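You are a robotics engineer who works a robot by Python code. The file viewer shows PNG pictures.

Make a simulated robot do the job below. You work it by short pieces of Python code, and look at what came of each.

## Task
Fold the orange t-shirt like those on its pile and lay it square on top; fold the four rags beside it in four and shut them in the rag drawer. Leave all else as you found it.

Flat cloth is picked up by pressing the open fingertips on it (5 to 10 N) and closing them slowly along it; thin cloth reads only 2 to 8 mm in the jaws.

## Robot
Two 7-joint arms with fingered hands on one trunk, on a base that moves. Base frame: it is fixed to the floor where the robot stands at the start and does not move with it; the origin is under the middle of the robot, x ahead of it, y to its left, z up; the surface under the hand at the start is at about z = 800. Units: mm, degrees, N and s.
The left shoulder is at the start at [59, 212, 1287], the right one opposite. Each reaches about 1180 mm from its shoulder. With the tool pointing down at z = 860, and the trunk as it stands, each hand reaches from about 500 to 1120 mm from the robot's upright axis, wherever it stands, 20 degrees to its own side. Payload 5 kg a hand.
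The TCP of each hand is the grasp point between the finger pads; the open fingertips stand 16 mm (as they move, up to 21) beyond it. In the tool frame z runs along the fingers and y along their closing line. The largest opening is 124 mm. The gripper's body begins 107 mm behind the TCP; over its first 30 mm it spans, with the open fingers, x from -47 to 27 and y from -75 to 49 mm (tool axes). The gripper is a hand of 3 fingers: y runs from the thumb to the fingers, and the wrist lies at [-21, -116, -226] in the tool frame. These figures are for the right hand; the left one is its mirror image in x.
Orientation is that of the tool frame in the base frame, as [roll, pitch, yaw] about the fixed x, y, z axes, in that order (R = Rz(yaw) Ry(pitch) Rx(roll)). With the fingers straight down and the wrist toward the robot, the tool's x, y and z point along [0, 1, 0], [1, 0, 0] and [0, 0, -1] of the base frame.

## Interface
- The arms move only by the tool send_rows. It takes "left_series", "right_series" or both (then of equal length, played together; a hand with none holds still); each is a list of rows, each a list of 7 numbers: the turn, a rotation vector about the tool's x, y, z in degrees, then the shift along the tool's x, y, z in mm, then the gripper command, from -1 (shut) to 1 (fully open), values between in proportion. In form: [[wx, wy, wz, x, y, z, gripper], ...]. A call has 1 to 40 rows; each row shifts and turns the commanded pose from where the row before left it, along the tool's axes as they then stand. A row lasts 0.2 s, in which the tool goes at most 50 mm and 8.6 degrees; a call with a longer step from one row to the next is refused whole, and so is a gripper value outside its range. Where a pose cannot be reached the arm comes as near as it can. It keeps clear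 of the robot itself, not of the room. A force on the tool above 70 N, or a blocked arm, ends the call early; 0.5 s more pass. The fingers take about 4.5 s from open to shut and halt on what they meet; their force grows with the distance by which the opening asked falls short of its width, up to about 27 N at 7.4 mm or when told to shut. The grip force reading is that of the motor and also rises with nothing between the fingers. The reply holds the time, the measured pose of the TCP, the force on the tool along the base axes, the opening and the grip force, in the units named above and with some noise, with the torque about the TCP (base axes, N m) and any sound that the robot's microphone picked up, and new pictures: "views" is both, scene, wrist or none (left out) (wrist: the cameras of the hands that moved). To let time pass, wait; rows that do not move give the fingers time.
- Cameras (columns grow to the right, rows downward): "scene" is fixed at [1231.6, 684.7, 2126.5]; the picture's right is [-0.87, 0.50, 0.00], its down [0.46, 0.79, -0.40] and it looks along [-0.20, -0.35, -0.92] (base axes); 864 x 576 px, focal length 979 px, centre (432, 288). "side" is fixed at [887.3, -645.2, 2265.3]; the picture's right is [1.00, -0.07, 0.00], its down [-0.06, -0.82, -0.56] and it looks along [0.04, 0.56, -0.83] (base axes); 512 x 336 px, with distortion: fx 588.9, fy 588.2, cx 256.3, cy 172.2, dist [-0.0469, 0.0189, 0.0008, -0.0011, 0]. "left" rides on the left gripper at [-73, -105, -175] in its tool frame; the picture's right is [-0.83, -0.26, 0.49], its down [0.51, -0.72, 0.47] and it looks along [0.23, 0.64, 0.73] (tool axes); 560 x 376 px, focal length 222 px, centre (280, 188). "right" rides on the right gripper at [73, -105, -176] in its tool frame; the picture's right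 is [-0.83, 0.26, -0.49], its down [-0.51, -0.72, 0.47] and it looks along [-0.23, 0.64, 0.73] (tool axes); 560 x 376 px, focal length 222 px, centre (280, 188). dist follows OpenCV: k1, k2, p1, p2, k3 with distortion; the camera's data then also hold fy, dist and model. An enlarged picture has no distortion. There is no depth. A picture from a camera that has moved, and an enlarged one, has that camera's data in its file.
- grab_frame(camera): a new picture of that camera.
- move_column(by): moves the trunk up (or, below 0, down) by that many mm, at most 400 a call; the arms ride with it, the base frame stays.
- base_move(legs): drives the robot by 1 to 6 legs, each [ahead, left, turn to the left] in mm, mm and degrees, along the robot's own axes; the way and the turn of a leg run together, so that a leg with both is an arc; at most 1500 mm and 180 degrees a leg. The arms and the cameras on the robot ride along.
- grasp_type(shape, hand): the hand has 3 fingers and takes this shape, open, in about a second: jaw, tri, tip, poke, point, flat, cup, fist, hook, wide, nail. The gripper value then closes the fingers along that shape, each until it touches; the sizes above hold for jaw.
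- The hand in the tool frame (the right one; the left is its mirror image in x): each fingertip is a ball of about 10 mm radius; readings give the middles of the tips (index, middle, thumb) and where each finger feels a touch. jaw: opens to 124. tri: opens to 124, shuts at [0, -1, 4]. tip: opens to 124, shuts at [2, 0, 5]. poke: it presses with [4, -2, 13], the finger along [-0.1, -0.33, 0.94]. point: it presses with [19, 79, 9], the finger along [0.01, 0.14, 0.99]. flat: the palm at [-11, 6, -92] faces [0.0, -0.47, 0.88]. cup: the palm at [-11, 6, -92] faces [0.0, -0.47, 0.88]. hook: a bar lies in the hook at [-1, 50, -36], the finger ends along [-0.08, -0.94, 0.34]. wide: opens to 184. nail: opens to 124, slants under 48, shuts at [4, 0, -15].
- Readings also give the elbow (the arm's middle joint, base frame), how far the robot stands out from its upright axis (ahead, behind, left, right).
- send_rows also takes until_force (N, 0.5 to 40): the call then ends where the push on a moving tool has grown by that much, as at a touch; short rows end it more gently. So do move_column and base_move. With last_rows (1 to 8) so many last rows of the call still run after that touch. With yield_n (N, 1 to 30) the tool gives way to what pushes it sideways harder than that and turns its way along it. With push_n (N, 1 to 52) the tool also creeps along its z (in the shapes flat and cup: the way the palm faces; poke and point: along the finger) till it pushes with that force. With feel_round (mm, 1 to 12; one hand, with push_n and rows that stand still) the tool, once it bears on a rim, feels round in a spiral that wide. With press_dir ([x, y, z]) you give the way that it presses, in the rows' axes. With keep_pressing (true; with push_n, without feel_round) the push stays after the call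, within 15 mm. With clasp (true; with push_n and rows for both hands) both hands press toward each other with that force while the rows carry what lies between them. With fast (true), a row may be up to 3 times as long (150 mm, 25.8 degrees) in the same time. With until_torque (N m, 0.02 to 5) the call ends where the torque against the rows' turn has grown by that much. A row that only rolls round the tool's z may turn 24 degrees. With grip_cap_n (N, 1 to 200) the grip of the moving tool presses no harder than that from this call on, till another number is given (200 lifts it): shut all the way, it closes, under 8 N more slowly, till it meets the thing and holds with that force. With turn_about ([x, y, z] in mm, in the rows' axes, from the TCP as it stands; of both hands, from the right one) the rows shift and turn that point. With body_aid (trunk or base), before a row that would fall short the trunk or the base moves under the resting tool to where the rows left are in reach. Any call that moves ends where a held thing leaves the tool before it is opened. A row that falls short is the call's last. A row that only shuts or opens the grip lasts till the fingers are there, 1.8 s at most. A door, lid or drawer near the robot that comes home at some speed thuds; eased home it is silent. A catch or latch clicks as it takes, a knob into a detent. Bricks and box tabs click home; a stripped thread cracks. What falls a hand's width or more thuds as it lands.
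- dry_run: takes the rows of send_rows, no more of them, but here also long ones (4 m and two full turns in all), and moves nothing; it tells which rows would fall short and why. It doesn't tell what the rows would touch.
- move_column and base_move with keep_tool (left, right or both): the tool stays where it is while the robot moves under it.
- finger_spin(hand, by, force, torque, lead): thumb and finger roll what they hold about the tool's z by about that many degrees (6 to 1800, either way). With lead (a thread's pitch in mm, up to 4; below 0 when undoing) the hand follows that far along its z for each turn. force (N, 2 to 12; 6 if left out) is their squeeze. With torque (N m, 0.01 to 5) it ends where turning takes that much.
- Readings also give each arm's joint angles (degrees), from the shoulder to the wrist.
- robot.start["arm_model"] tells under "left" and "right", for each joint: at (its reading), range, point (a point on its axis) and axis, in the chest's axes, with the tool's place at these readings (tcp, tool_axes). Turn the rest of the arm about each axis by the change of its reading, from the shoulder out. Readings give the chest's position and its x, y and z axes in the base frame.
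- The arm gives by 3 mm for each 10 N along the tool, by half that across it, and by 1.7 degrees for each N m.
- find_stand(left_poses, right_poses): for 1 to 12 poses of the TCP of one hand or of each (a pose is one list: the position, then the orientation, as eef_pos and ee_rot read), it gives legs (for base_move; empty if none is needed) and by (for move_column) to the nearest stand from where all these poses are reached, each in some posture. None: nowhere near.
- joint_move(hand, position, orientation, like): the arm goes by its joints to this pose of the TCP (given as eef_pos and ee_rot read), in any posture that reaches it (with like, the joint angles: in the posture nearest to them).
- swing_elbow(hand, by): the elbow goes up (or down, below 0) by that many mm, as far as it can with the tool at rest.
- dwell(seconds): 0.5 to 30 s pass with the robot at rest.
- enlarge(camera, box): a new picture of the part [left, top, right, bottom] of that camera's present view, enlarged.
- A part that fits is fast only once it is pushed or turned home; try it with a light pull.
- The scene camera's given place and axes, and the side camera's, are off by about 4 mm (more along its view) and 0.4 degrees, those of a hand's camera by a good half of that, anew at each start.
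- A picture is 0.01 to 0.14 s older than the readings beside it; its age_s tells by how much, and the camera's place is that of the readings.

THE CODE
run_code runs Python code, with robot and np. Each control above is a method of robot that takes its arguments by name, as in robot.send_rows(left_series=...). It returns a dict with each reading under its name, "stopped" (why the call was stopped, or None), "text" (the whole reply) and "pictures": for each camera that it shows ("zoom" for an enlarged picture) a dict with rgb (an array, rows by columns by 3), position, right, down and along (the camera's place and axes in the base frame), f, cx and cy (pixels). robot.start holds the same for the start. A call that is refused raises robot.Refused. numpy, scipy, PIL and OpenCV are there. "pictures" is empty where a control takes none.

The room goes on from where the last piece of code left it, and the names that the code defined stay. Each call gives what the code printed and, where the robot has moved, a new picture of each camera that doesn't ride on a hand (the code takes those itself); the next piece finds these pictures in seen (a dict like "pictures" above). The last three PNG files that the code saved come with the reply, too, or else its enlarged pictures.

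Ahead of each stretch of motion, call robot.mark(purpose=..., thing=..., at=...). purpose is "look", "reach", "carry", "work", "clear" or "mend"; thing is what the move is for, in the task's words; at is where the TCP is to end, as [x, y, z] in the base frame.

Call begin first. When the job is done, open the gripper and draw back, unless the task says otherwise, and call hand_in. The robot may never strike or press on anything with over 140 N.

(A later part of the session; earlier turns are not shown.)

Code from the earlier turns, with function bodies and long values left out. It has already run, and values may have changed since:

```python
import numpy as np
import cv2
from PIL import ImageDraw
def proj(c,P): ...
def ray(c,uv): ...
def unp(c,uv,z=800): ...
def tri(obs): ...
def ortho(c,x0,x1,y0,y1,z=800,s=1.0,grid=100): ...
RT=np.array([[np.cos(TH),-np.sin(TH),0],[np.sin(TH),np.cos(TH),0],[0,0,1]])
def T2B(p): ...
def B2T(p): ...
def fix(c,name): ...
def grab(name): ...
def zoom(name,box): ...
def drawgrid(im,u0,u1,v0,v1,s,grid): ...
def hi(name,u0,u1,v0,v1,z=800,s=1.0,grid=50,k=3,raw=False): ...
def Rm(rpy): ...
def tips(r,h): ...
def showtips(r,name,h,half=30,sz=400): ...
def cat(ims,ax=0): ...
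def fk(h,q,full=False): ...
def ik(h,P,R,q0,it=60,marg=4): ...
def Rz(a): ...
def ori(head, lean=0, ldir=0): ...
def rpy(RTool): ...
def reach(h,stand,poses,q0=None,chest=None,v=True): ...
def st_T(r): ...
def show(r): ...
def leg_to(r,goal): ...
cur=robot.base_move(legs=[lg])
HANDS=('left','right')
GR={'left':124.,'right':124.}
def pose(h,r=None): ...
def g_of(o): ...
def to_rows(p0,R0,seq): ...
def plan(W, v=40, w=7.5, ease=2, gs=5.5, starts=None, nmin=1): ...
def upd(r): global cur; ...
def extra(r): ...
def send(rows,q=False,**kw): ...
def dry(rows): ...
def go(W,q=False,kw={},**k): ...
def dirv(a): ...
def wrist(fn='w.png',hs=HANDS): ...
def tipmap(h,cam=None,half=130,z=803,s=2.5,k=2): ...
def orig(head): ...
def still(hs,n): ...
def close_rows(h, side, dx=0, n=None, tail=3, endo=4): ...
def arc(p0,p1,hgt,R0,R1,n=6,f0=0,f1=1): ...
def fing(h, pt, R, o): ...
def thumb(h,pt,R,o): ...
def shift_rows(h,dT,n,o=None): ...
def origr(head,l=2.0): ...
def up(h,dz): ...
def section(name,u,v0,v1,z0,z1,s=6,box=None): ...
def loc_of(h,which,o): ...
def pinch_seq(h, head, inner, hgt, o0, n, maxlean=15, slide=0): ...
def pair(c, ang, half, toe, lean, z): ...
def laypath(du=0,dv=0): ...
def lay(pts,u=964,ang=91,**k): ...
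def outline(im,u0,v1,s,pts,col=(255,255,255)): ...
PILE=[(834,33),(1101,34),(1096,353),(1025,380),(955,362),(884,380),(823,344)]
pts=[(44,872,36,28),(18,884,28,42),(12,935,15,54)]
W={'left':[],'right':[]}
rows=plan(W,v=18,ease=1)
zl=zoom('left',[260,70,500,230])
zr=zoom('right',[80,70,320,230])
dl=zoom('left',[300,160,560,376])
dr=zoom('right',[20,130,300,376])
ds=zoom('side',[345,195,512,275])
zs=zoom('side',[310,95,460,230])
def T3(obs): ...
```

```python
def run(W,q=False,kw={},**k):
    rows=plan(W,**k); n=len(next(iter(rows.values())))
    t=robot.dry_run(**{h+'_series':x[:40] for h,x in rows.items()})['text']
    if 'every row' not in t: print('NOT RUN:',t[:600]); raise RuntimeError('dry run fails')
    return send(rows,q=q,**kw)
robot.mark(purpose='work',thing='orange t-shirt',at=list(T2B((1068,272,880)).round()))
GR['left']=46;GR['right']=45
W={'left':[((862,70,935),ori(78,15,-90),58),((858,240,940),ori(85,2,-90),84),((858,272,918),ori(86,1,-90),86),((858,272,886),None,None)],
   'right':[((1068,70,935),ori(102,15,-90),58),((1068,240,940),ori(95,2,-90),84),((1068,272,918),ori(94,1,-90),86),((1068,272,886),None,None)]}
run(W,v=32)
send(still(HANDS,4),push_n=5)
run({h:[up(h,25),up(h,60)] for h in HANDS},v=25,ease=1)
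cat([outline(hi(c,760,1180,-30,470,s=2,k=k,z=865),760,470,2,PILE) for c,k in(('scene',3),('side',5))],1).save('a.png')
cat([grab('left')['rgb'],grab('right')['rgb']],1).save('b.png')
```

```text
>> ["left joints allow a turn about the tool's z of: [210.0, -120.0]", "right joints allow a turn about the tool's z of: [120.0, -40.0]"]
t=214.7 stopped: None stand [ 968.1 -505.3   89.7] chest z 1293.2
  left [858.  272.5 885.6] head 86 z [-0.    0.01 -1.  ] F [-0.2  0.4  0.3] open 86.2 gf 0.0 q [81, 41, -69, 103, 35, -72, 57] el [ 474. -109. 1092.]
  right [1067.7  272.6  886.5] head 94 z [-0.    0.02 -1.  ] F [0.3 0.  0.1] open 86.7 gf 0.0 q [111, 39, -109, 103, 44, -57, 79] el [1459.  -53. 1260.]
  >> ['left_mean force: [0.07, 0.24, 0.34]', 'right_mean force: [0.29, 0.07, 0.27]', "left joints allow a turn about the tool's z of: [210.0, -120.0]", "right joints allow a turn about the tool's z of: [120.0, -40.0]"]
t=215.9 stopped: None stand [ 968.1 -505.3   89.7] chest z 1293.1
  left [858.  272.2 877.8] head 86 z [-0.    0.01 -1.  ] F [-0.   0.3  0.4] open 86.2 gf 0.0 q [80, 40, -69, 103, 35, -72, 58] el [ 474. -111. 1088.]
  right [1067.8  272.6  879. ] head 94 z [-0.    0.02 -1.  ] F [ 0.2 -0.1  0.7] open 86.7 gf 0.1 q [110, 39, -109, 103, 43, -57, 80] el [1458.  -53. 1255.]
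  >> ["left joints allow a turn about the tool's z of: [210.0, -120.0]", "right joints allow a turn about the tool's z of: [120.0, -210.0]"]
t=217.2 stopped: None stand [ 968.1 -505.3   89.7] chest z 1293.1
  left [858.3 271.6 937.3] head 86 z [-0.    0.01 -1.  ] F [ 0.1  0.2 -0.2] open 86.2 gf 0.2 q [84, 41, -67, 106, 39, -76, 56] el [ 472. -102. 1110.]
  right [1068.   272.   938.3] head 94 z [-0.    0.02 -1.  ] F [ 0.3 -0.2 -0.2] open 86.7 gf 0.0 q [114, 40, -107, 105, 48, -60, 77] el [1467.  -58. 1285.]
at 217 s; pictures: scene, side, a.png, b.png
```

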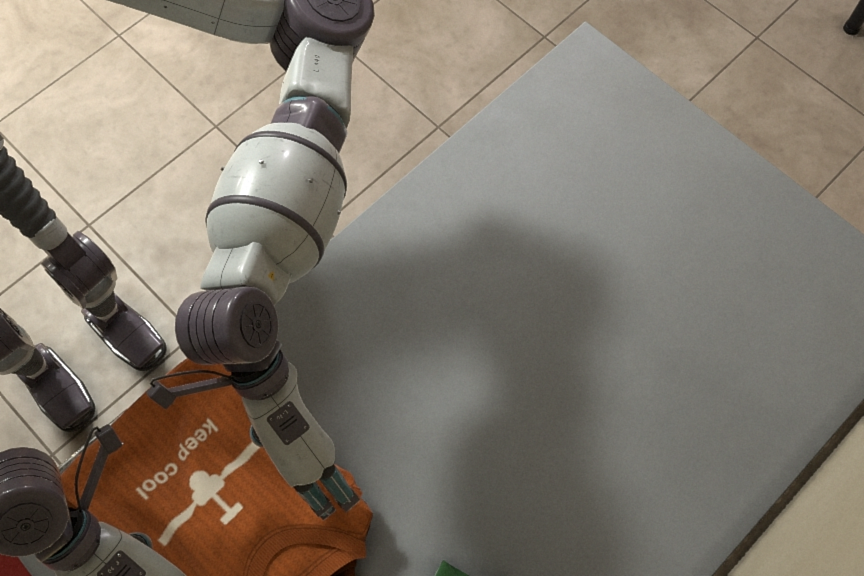

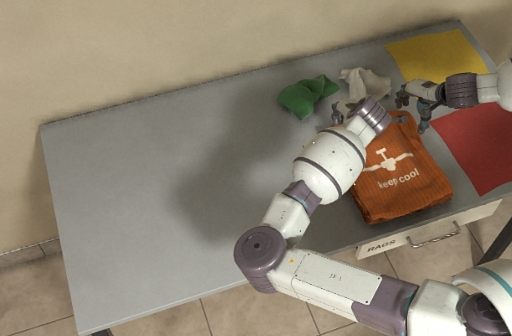

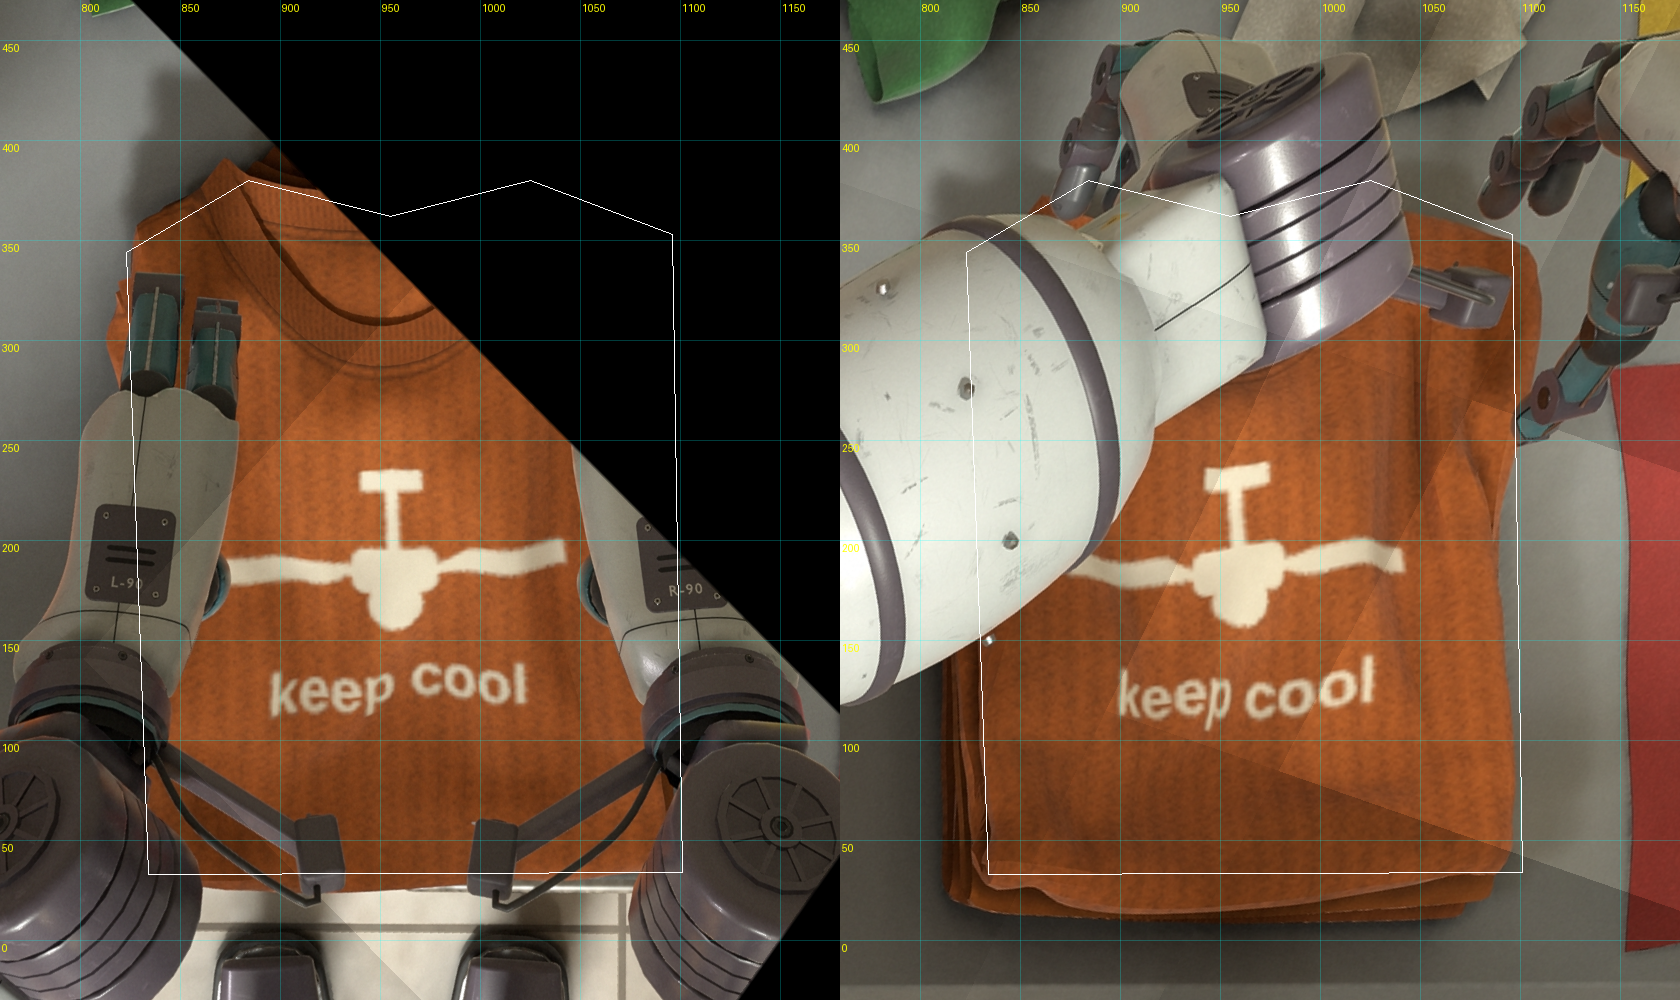

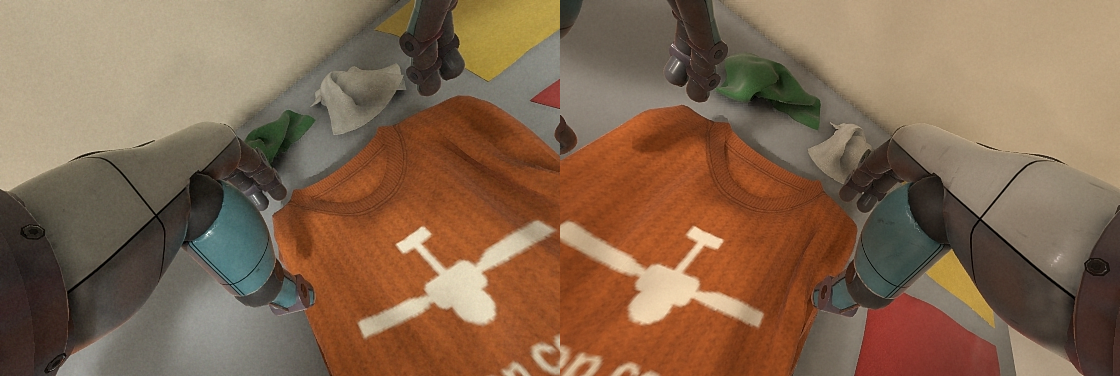

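```python
def samp(c,P):
    q=np.nan_to_num(proj(c,P),nan=-1).astype(np.float32)
    return cv2.remap(np.ascontiguousarray(c['rgb']),q[...,0]-.5,q[...,1]-.5,cv2.INTER_LINEAR)
def sweep(cams,u0,u1,v0,v1,zs,s=1.0,win=21):
    U,V=np.meshgrid(np.arange(u0,u1,1/s),np.arange(v1,v0,-1/s)); best=np.full(U.shape,-2.);Z=np.zeros(U.shape)
    for z in zs:
        P=T2B(np.stack([U,V,np.full_like(U,z)],-1)); g=[]
        for c in cams:
            a=samp(c,P).astype(np.float32).mean(-1); a=cv2.GaussianBlur(a,(0,0),0.9)-cv2.GaussianBlur(a,(0,0),4); g.append(a)
        b=lambda x:cv2.blur(x,(win,win))
        n=b(g[0]*g[1])/np.sqrt(b(g[0]**2)*b(g[1]**2)+1e-3)
        m=n>best; best[m]=n[m]; Z[m]=z
    return Z,best
cl_=zoom('left',[260,80,560,376]); cr2=zoom('right',[0,80,300,376])
Z,B=sweep([cl_,cr2],820,1110,170,390,np.arange(835,905,1.5),win=25)
for v in(340,310,280,250,220): print(v,[ (int(Z[390-v,u-820]) if B[390-v,u-820]>0.45 else None) for u in range(840,1100,25)])
cat([zoom('left',[300,50,420,145])['rgb'],zoom('right',[150,40,320,190])['rgb']],1).save('a.png')
hi('side',730,1180,420,700,z=815,s=3,k=6).save('b.png')
```

```text
340 [863, None, 835, None, 841, 902, 901, None, 850, None, None]
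310 [875, 863, None, 836, None, 875, None, None, 884, None, 862]
280 [None, 874, 851, None, None, None, None, None, 856, 857, 862]
250 [None, None, 893, 890, 862, 866, 856, None, 856, 863, None]
220 [None, None, None, None, 860, 857, 863, None, 857, None, None]
at 217 s; pictures: a.png, b.png
```

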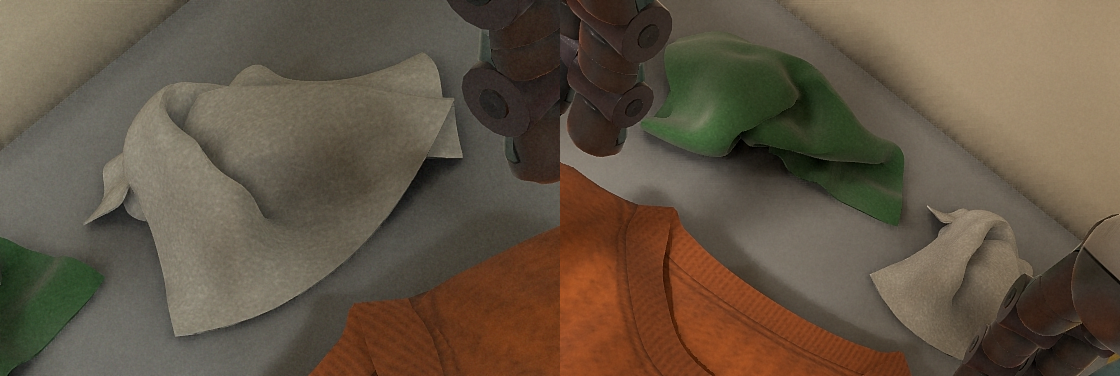

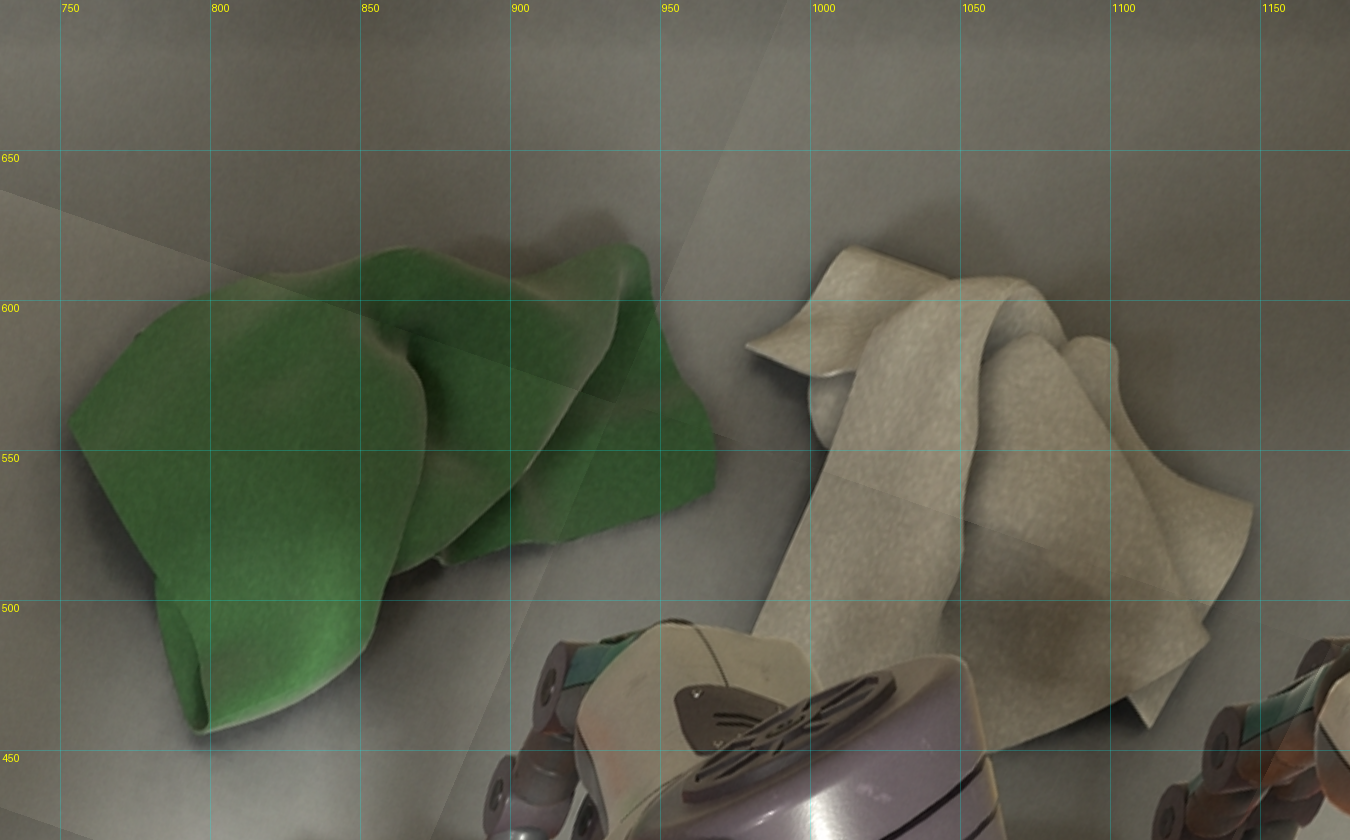

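```python
robot.mark(purpose='reach',thing='red rag',at=list(T2B((1450,190,817)).round()))
r=upd(robot.base_move(legs=[leg_to(cur,(1095,-345,72))])); print(extra(r),r['stands out']); show(cur)
cat([hi('left',1130,1560,-30,730,s=1.4,k=2,z=801),hi('right',1130,1560,-30,730,s=1.4,k=2,z=801),hi('side',1130,1560,-30,730,s=1.4,k=4,z=801)],1).save('a.png')
cat([grab('left')['rgb'],grab('right')['rgb']],1).save('b.png')
```

```text
[] [860.0, 260.0, 590.0, 580.0]
t=219.5 stopped: None stand [1091.6 -345.    72.5] chest z 1293.2
  left [1218.6  431.4  938. ] head 69 z [ 0.    0.01 -1.  ] F [-0.1  0.2  0.1] open 86.5 gf 0.0 q [84, 41, -67, 106, 39, -76, 56] el [ 738.  190. 1110.]
  right [1418.8  369.7  939. ] head 77 z [ 0.    0.02 -1.  ] F [ 0.3 -0.6  0.1] open 88.0 gf 0.1 q [114, 40, -107, 105, 48, -60, 77] el [1701.  -64. 1285.]
at 219 s; pictures: scene, side, a.png, b.png
```

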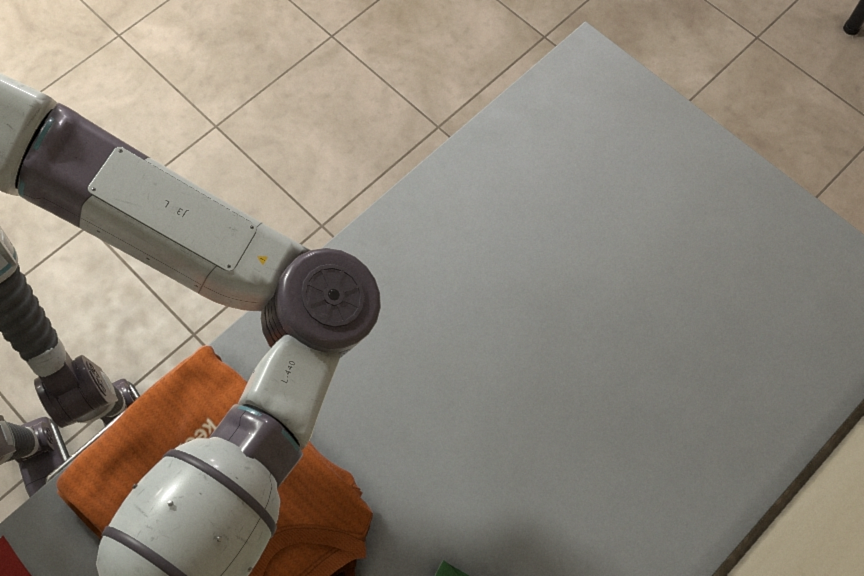

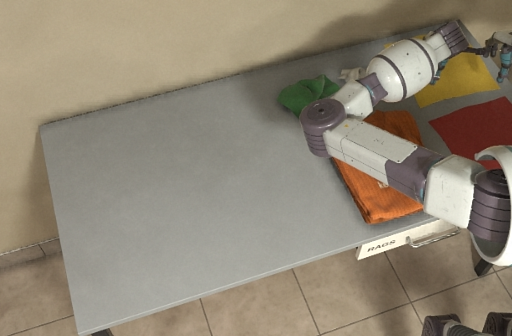

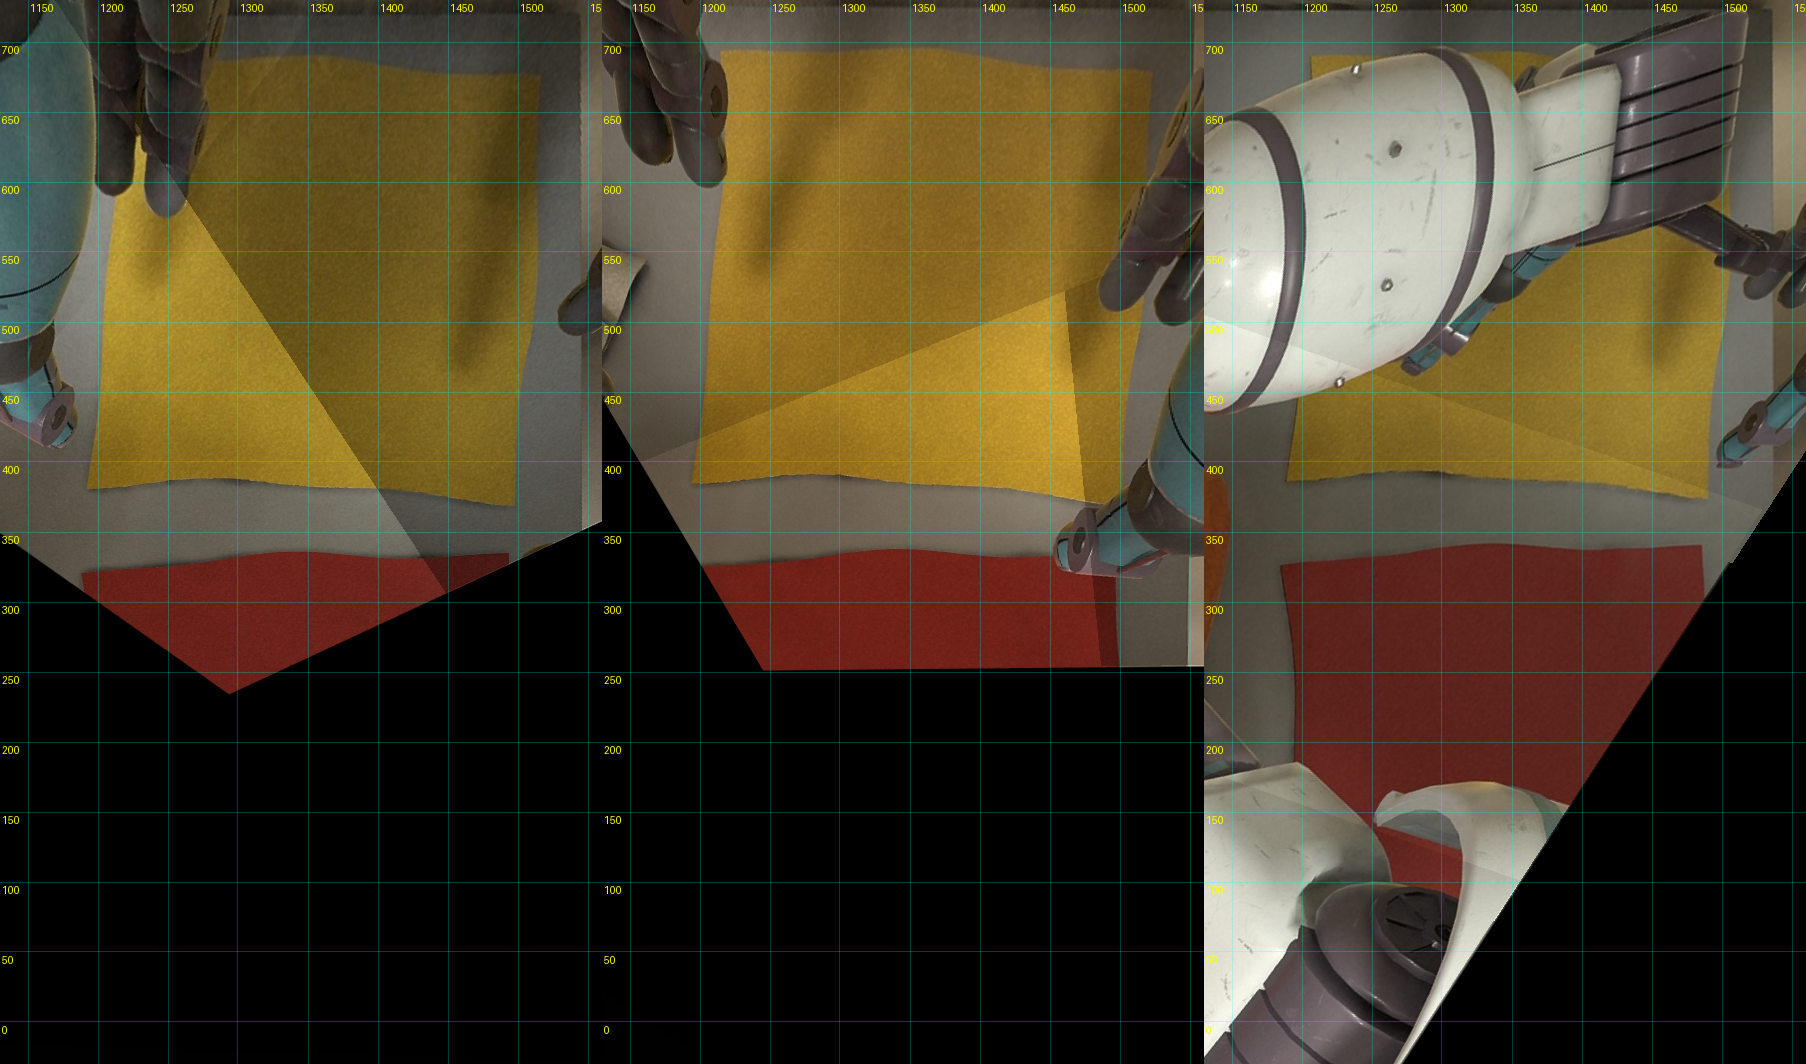

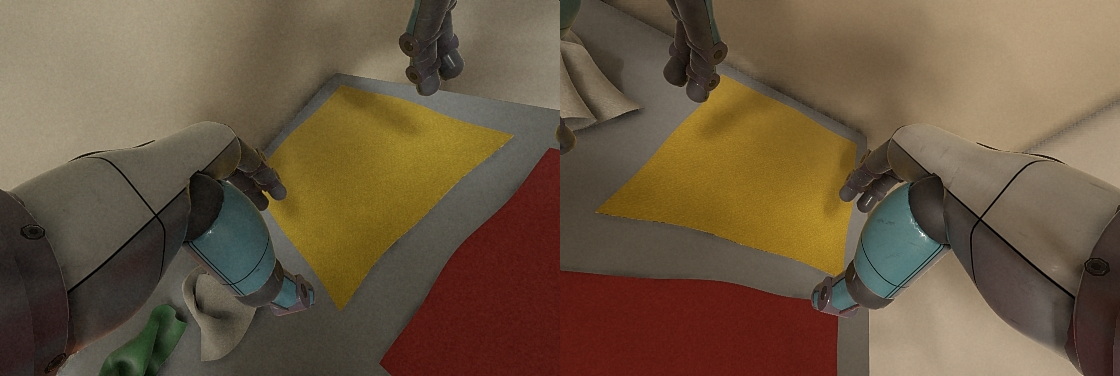

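```python
GR['left']=86;GR['right']=87
hd=92.5
W={'left':[((1226,260,905),ori(85),68),((1232,172,846),origr(hd,1.3),60)],'right':[((1452,250,905),ori(88),68),((1462,182,846),origr(hd,1.3),60)]}
run(W,v=34)
def tips_on(im,u0,v1,s):
    d=ImageDraw.Draw(im)
    for h in HANDS:
        for t in B2T(tips(cur,h)):
            x,y=(t[0]-u0)*s,(v1-t[1])*s; d.ellipse([x-9*s,y-9*s,x+9*s,y+9*s],outline=(255,255,255))
    return im
def maps(cams,u0,u1,v0,v1,z=801,s=2,k=None):
    return cat([tips_on(hi(c,u0,u1,v0,v1,z=z,s=s,k=k or {'left':2,'right':2,'scene':3,'side':5}[c]),u0,v1,s) for c in cams],1)
maps(HANDS,1150,1550,-10,380).save('a.png')
```

```text
>> ["left joints allow a turn about the tool's z of: [290.0, -50.0]", "right joints allow a turn about the tool's z of: [120.0, -30.0]"]
t=222.1 stopped: None stand [1091.5 -344.8   72.5] chest z 1293.3
  left [1231.8  171.9  846.1] head 93 z [ 0.    0.02 -1.  ] F [0.2 0.  0.1] open 59.8 gf 0.0 q [69, 32, -78, 129, 14, -111, 97] el [787. 142. 998.]
  right [1462.6  182.4  845.9] head 92 z [-0.    0.02 -1.  ] F [ 0.3 -0.2 -0.1] open 60.1 gf 0.0 q [107, 61, -114, 124, 32, -47, 69] el [1777. -225. 1244.]
at 222 s; pictures: scene, side, a.png
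```

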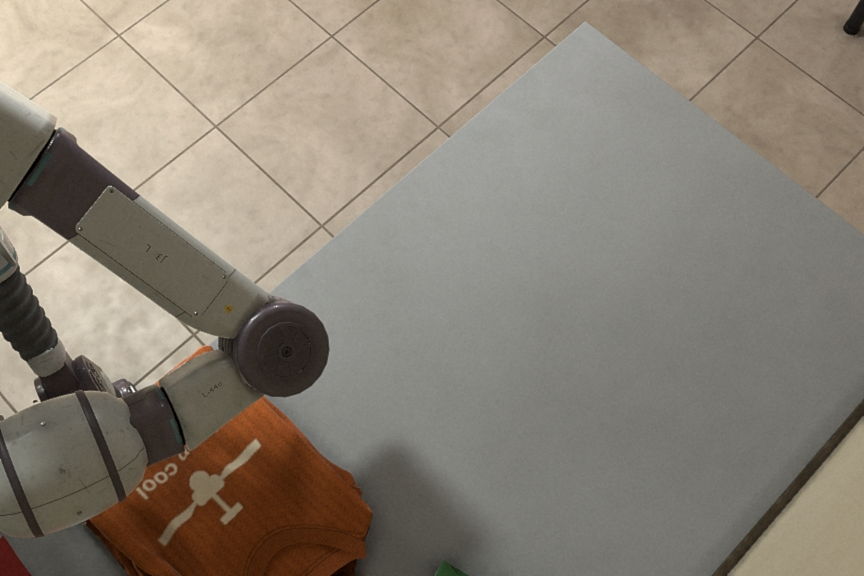

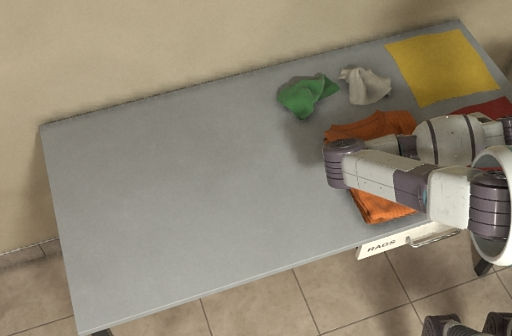

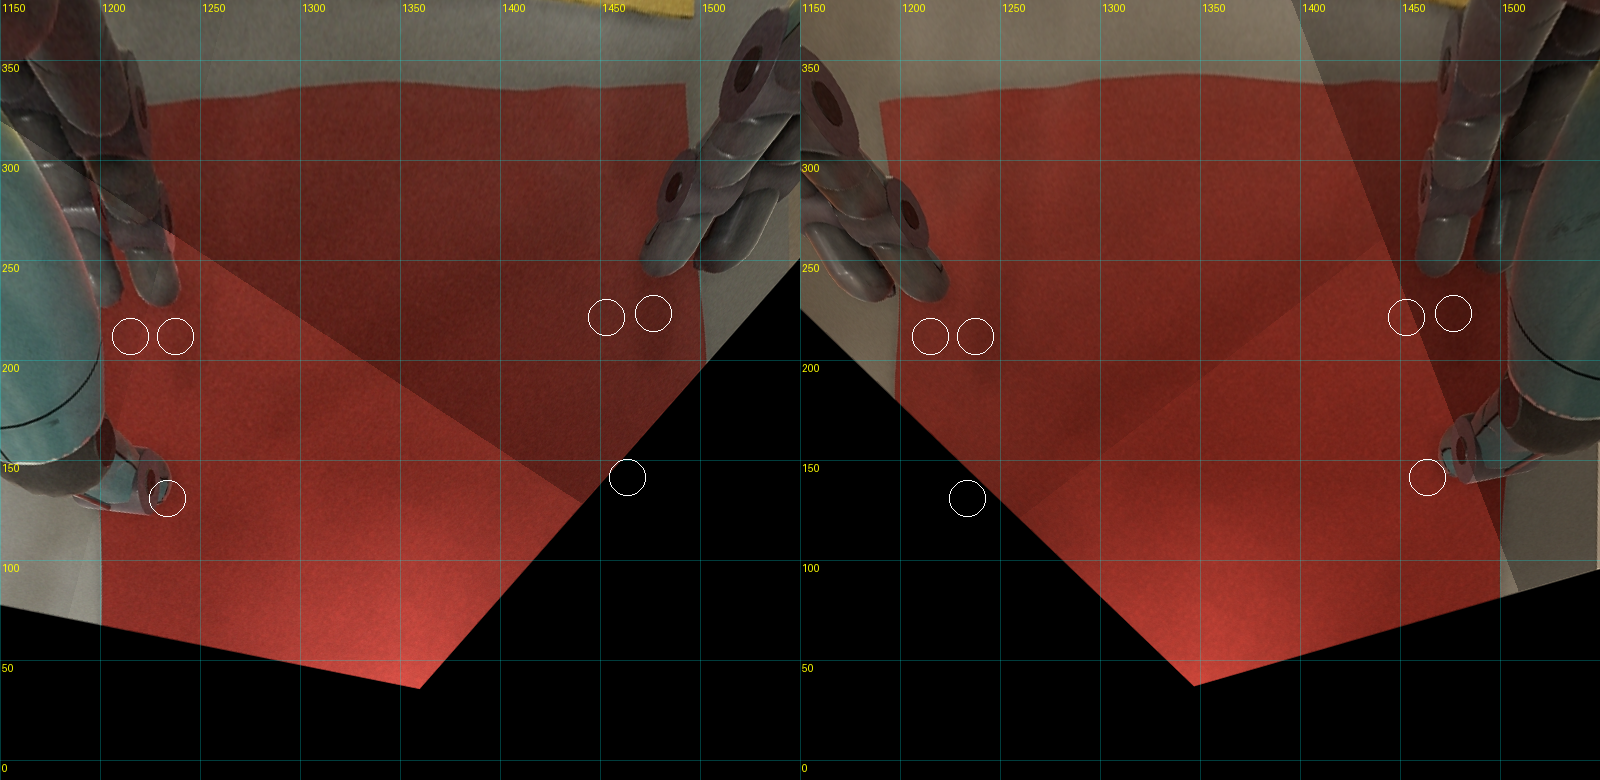

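```python
r=upd(robot.swing_elbow(hand='left',by=220)); print(extra(r)); show(cur)
run({'left':[((1233,176,821),origr(hd,1.3),60)],'right':[((1463,186,821),origr(hd,1.3),60)]},v=20,ease=1,q=True)
send(still(HANDS,4),push_n=8)
def cop(h):
    F=np.array(cur[h+'_wrist_force']);M=np.array(cur[h+'_torque']);R=Rm(cur[h+'_ee_rot']);f=R.T@F;m=R.T@M
    return round(float(1000*m[0]/f[2]),1)   # centre of pressure along tool y
for h in HANDS: print(h,B2T(tips(cur,h)).round(1),cop(h))
```

```text
[]
t=224.5 stopped: None stand [1091.5 -344.8   72.5] chest z 1292.4
  left [1231.6  172.6  845. ] head 92 z [ 0.    0.02 -1.  ] F [0.1 0.5 0.1] open 60.3 gf 0.0 q [106, 29, -115, 129, 36, -96, 129] el [ 848.  249. 1216.]
  right [1461.4  182.3  845.6] head 92 z [-0.    0.02 -1.  ] F [ 0.1 -0.1 -0.2] open 60.1 gf 0.2 q [107, 61, -114, 124, 32, -47, 69] el [1777. -224. 1243.]
  >> ["left joints allow a turn about the tool's z of: [100.0, -50.0]", "right joints allow a turn about the tool's z of: [120.0, -30.0]"]
  >> ['left_mean force: [0.15, 0.55, 6.99]', 'left_touch: [-, -, [-4.7, -45.5, 15.6]]', 'right_mean force: [0.29, -0.43, 6.55]', 'right_touch: [-, -, [5.1, -45.8, 15.9]]', "left joints allow a turn about the tool's z of: [100.0, -50.0]", "right joints allow a turn about the tool's z of: [120.0, -30.0]"]
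t=227.0 stopped: None stand [1091.5 -344.8   72.5] chest z 1293.1
  left [1233.8  175.3  819.4] head 93 z [ 0.    0.01 -1.  ] F [ 0.2  0.8 10.9] open 59.8 gf 0.1 q [104, 28, -116, 126, 34, -94, 128] el [ 849.  247. 1201.]
  right [1462.8  185.8  818.1] head 93 z [-0.    0.01 -1.  ] F [ 0.4 -0.   6.6] open 59.6 gf 0.2 q [105, 59, -115, 121, 30, -45, 70] el [1773. -212. 1234.]
left [[1240.3  216.1  815.2]
 [1217.2  215.   815. ]
 [1235.3  135.8  814.5]] -36.6
right [[1452.7  225.8  813. ]
 [1476.6  226.8  814.1]
 [1464.5  144.5  813.7]] -33.5
at 227 s; pictures: scene, side
```

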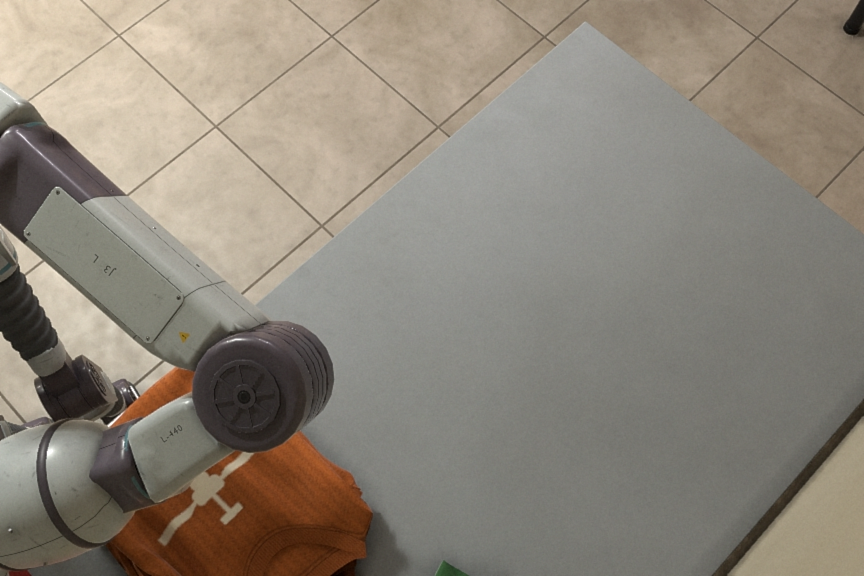

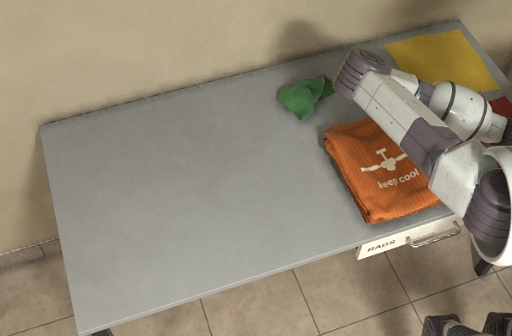

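```python
print(GR)
show(cur)
```

```text
{'left': 60.0, 'right': 60.0}
t=227.0 stopped: None stand [1091.5 -344.8   72.5] chest z 1293.1
  left [1233.8  175.3  819.4] head 93 z [ 0.    0.01 -1.  ] F [ 0.2  0.8 10.9] open 59.8 gf 0.1 q [104, 28, -116, 126, 34, -94, 128] el [ 849.  247. 1201.]
  right [1462.8  185.8  818.1] head 93 z [-0.    0.01 -1.  ] F [ 0.4 -0.   6.6] open 59.6 gf 0.2 q [105, 59, -115, 121, 30, -45, 70] el [1773. -212. 1234.]
at 227 s; pictures: none, as the robot has not moved
```

```python
a=cat([grab('left')['rgb'],grab('right')['rgb']],1); a=a.resize((a.width*3//2,a.height*3//2)); a.save('a.png')
maps(['left','right'],1130,1560,-10,400,s=2).save('b.png')
cat([grab('scene')['rgb'],grab('side')['rgb']],1).save('c.png')
print(cop('left'),cop('right'))
print(B2T(tips(cur,'left')).round(1),B2T(tips(cur,'right')).round(1))
```

```text
-36.6 -33.5
[[1240.3  216.1  815.2]
 [1217.2  215.   815. ]
 [1235.3  135.8  814.5]] [[1452.7  225.8  813. ]
 [1476.6  226.8  814.1]
 [1464.5  144.5  813.7]]
at 227 s; pictures: a.png, b.png, c.png
```

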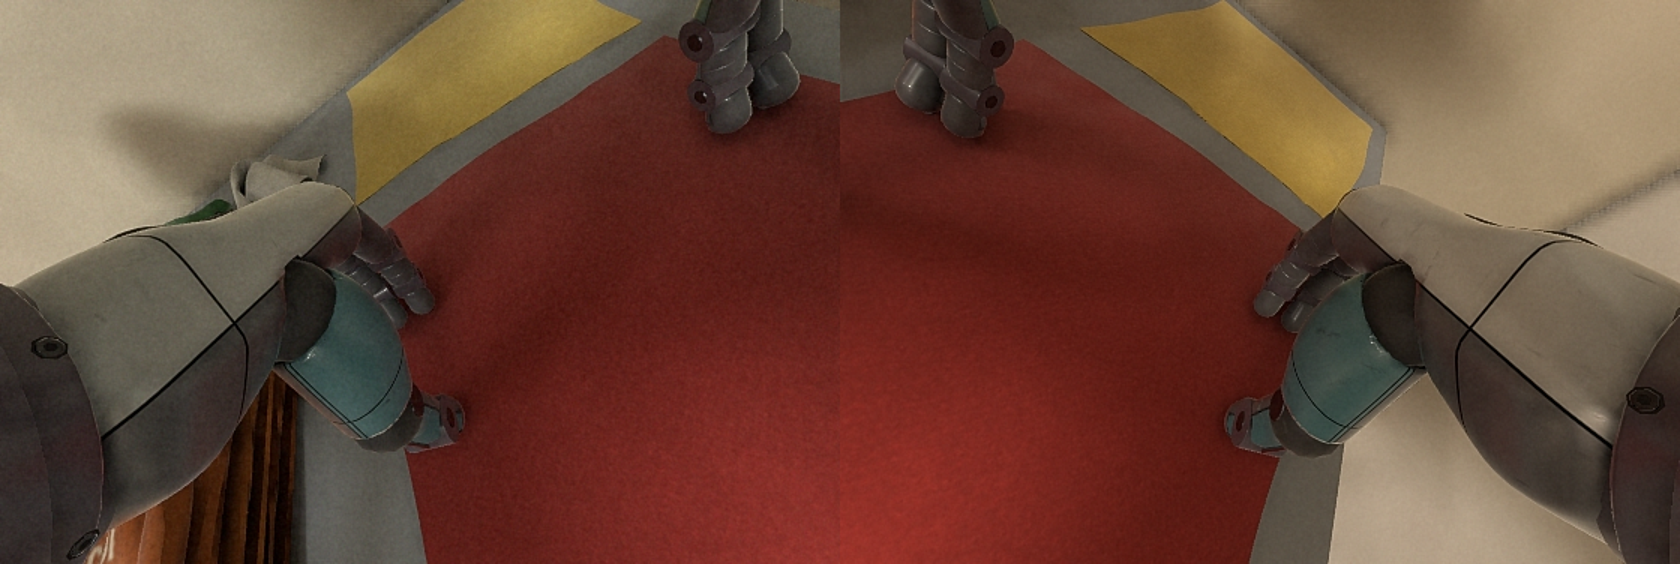

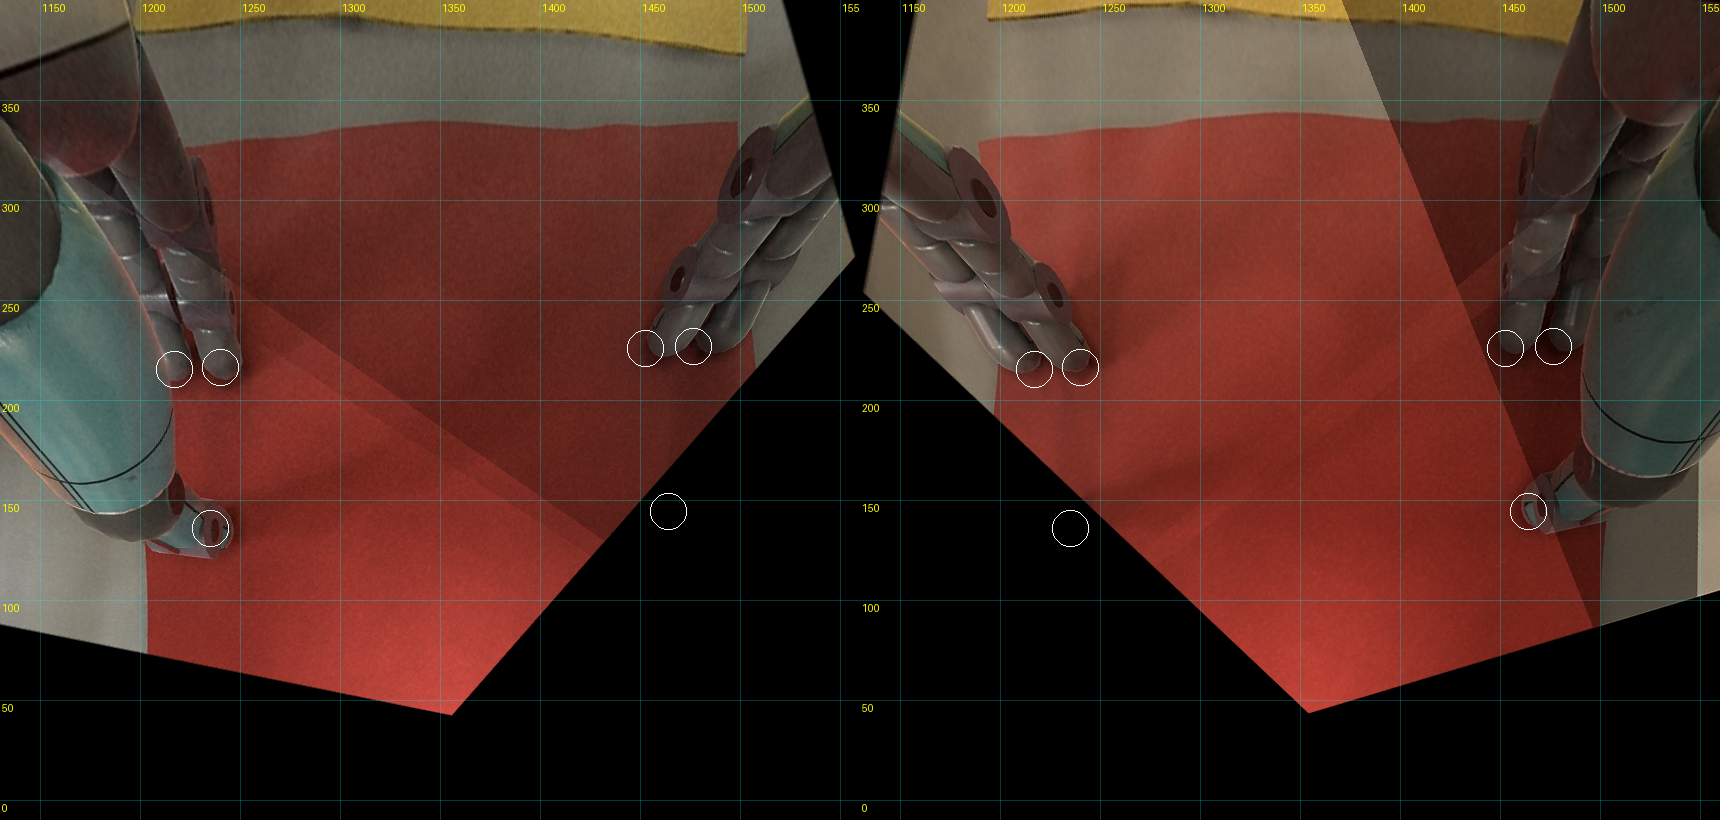

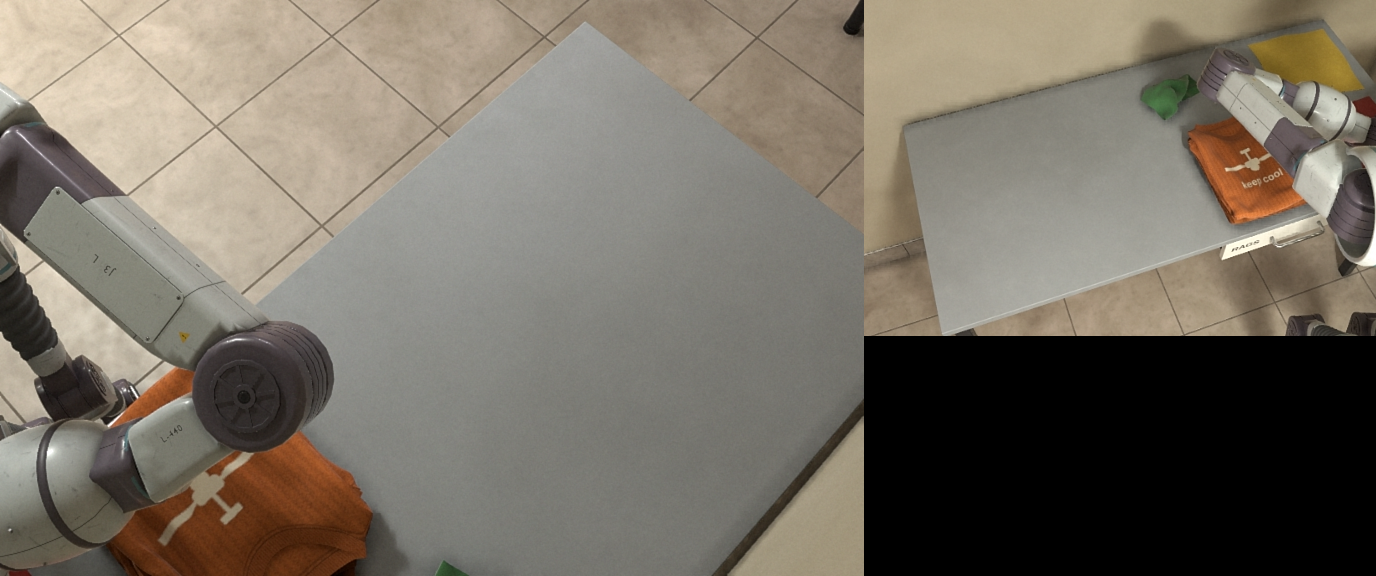

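```python
robot.mark(purpose='work',thing='red rag',at=list(T2B(np.array([1463,186,818.])).round()))
rows={h:[[0.3,0,0,0,0,0,g_of(60)],[0.3,0,0,0,0,0,g_of(60)]]+close_rows(h,0) for h in('left','right')}
r=send(rows,push_n=8)
print(cop('left'),cop('right'))
a=cat([grab('left')['rgb'],grab('right')['rgb']],1); a=a.resize((a.width*3//2,a.height*3//2)); a.save('a.png')
maps(['left','right'],1130,1560,-10,400,s=2).save('b.png')
```

```text
>> ['left_mean force: [0.26, 0.94, 7.79]', 'left_touch: [[-13.8, 14.0, 15.3], -, -]', 'right_mean force: [-0.1, 0.28, 7.85]', "left joints allow a turn about the tool's z of: [100.0, -50.0]", "right joints allow a turn about the tool's z of: [120.0, -30.0]"]
t=237.2 stopped: None stand [1091.5 -344.8   72.5] chest z 1293.1
  left [1234.1  175.7  817.6] head 92 z [ 0.    0.02 -1.  ] F [1.1 0.5 8.7] open 8.6 gf 27.4 q [103, 29, -116, 126, 33, -94, 128] el [ 848.  245. 1195.]
  right [1463.   186.3  816.4] head 93 z [-0.    0.02 -1.  ] F [ 1.1 -0.9  9.1] open 7.9 gf 27.2 q [104, 60, -114, 121, 29, -45, 70] el [1773. -215. 1230.]
4.0 15.2
at 237 s; pictures: scene, side, a.png, b.png
```

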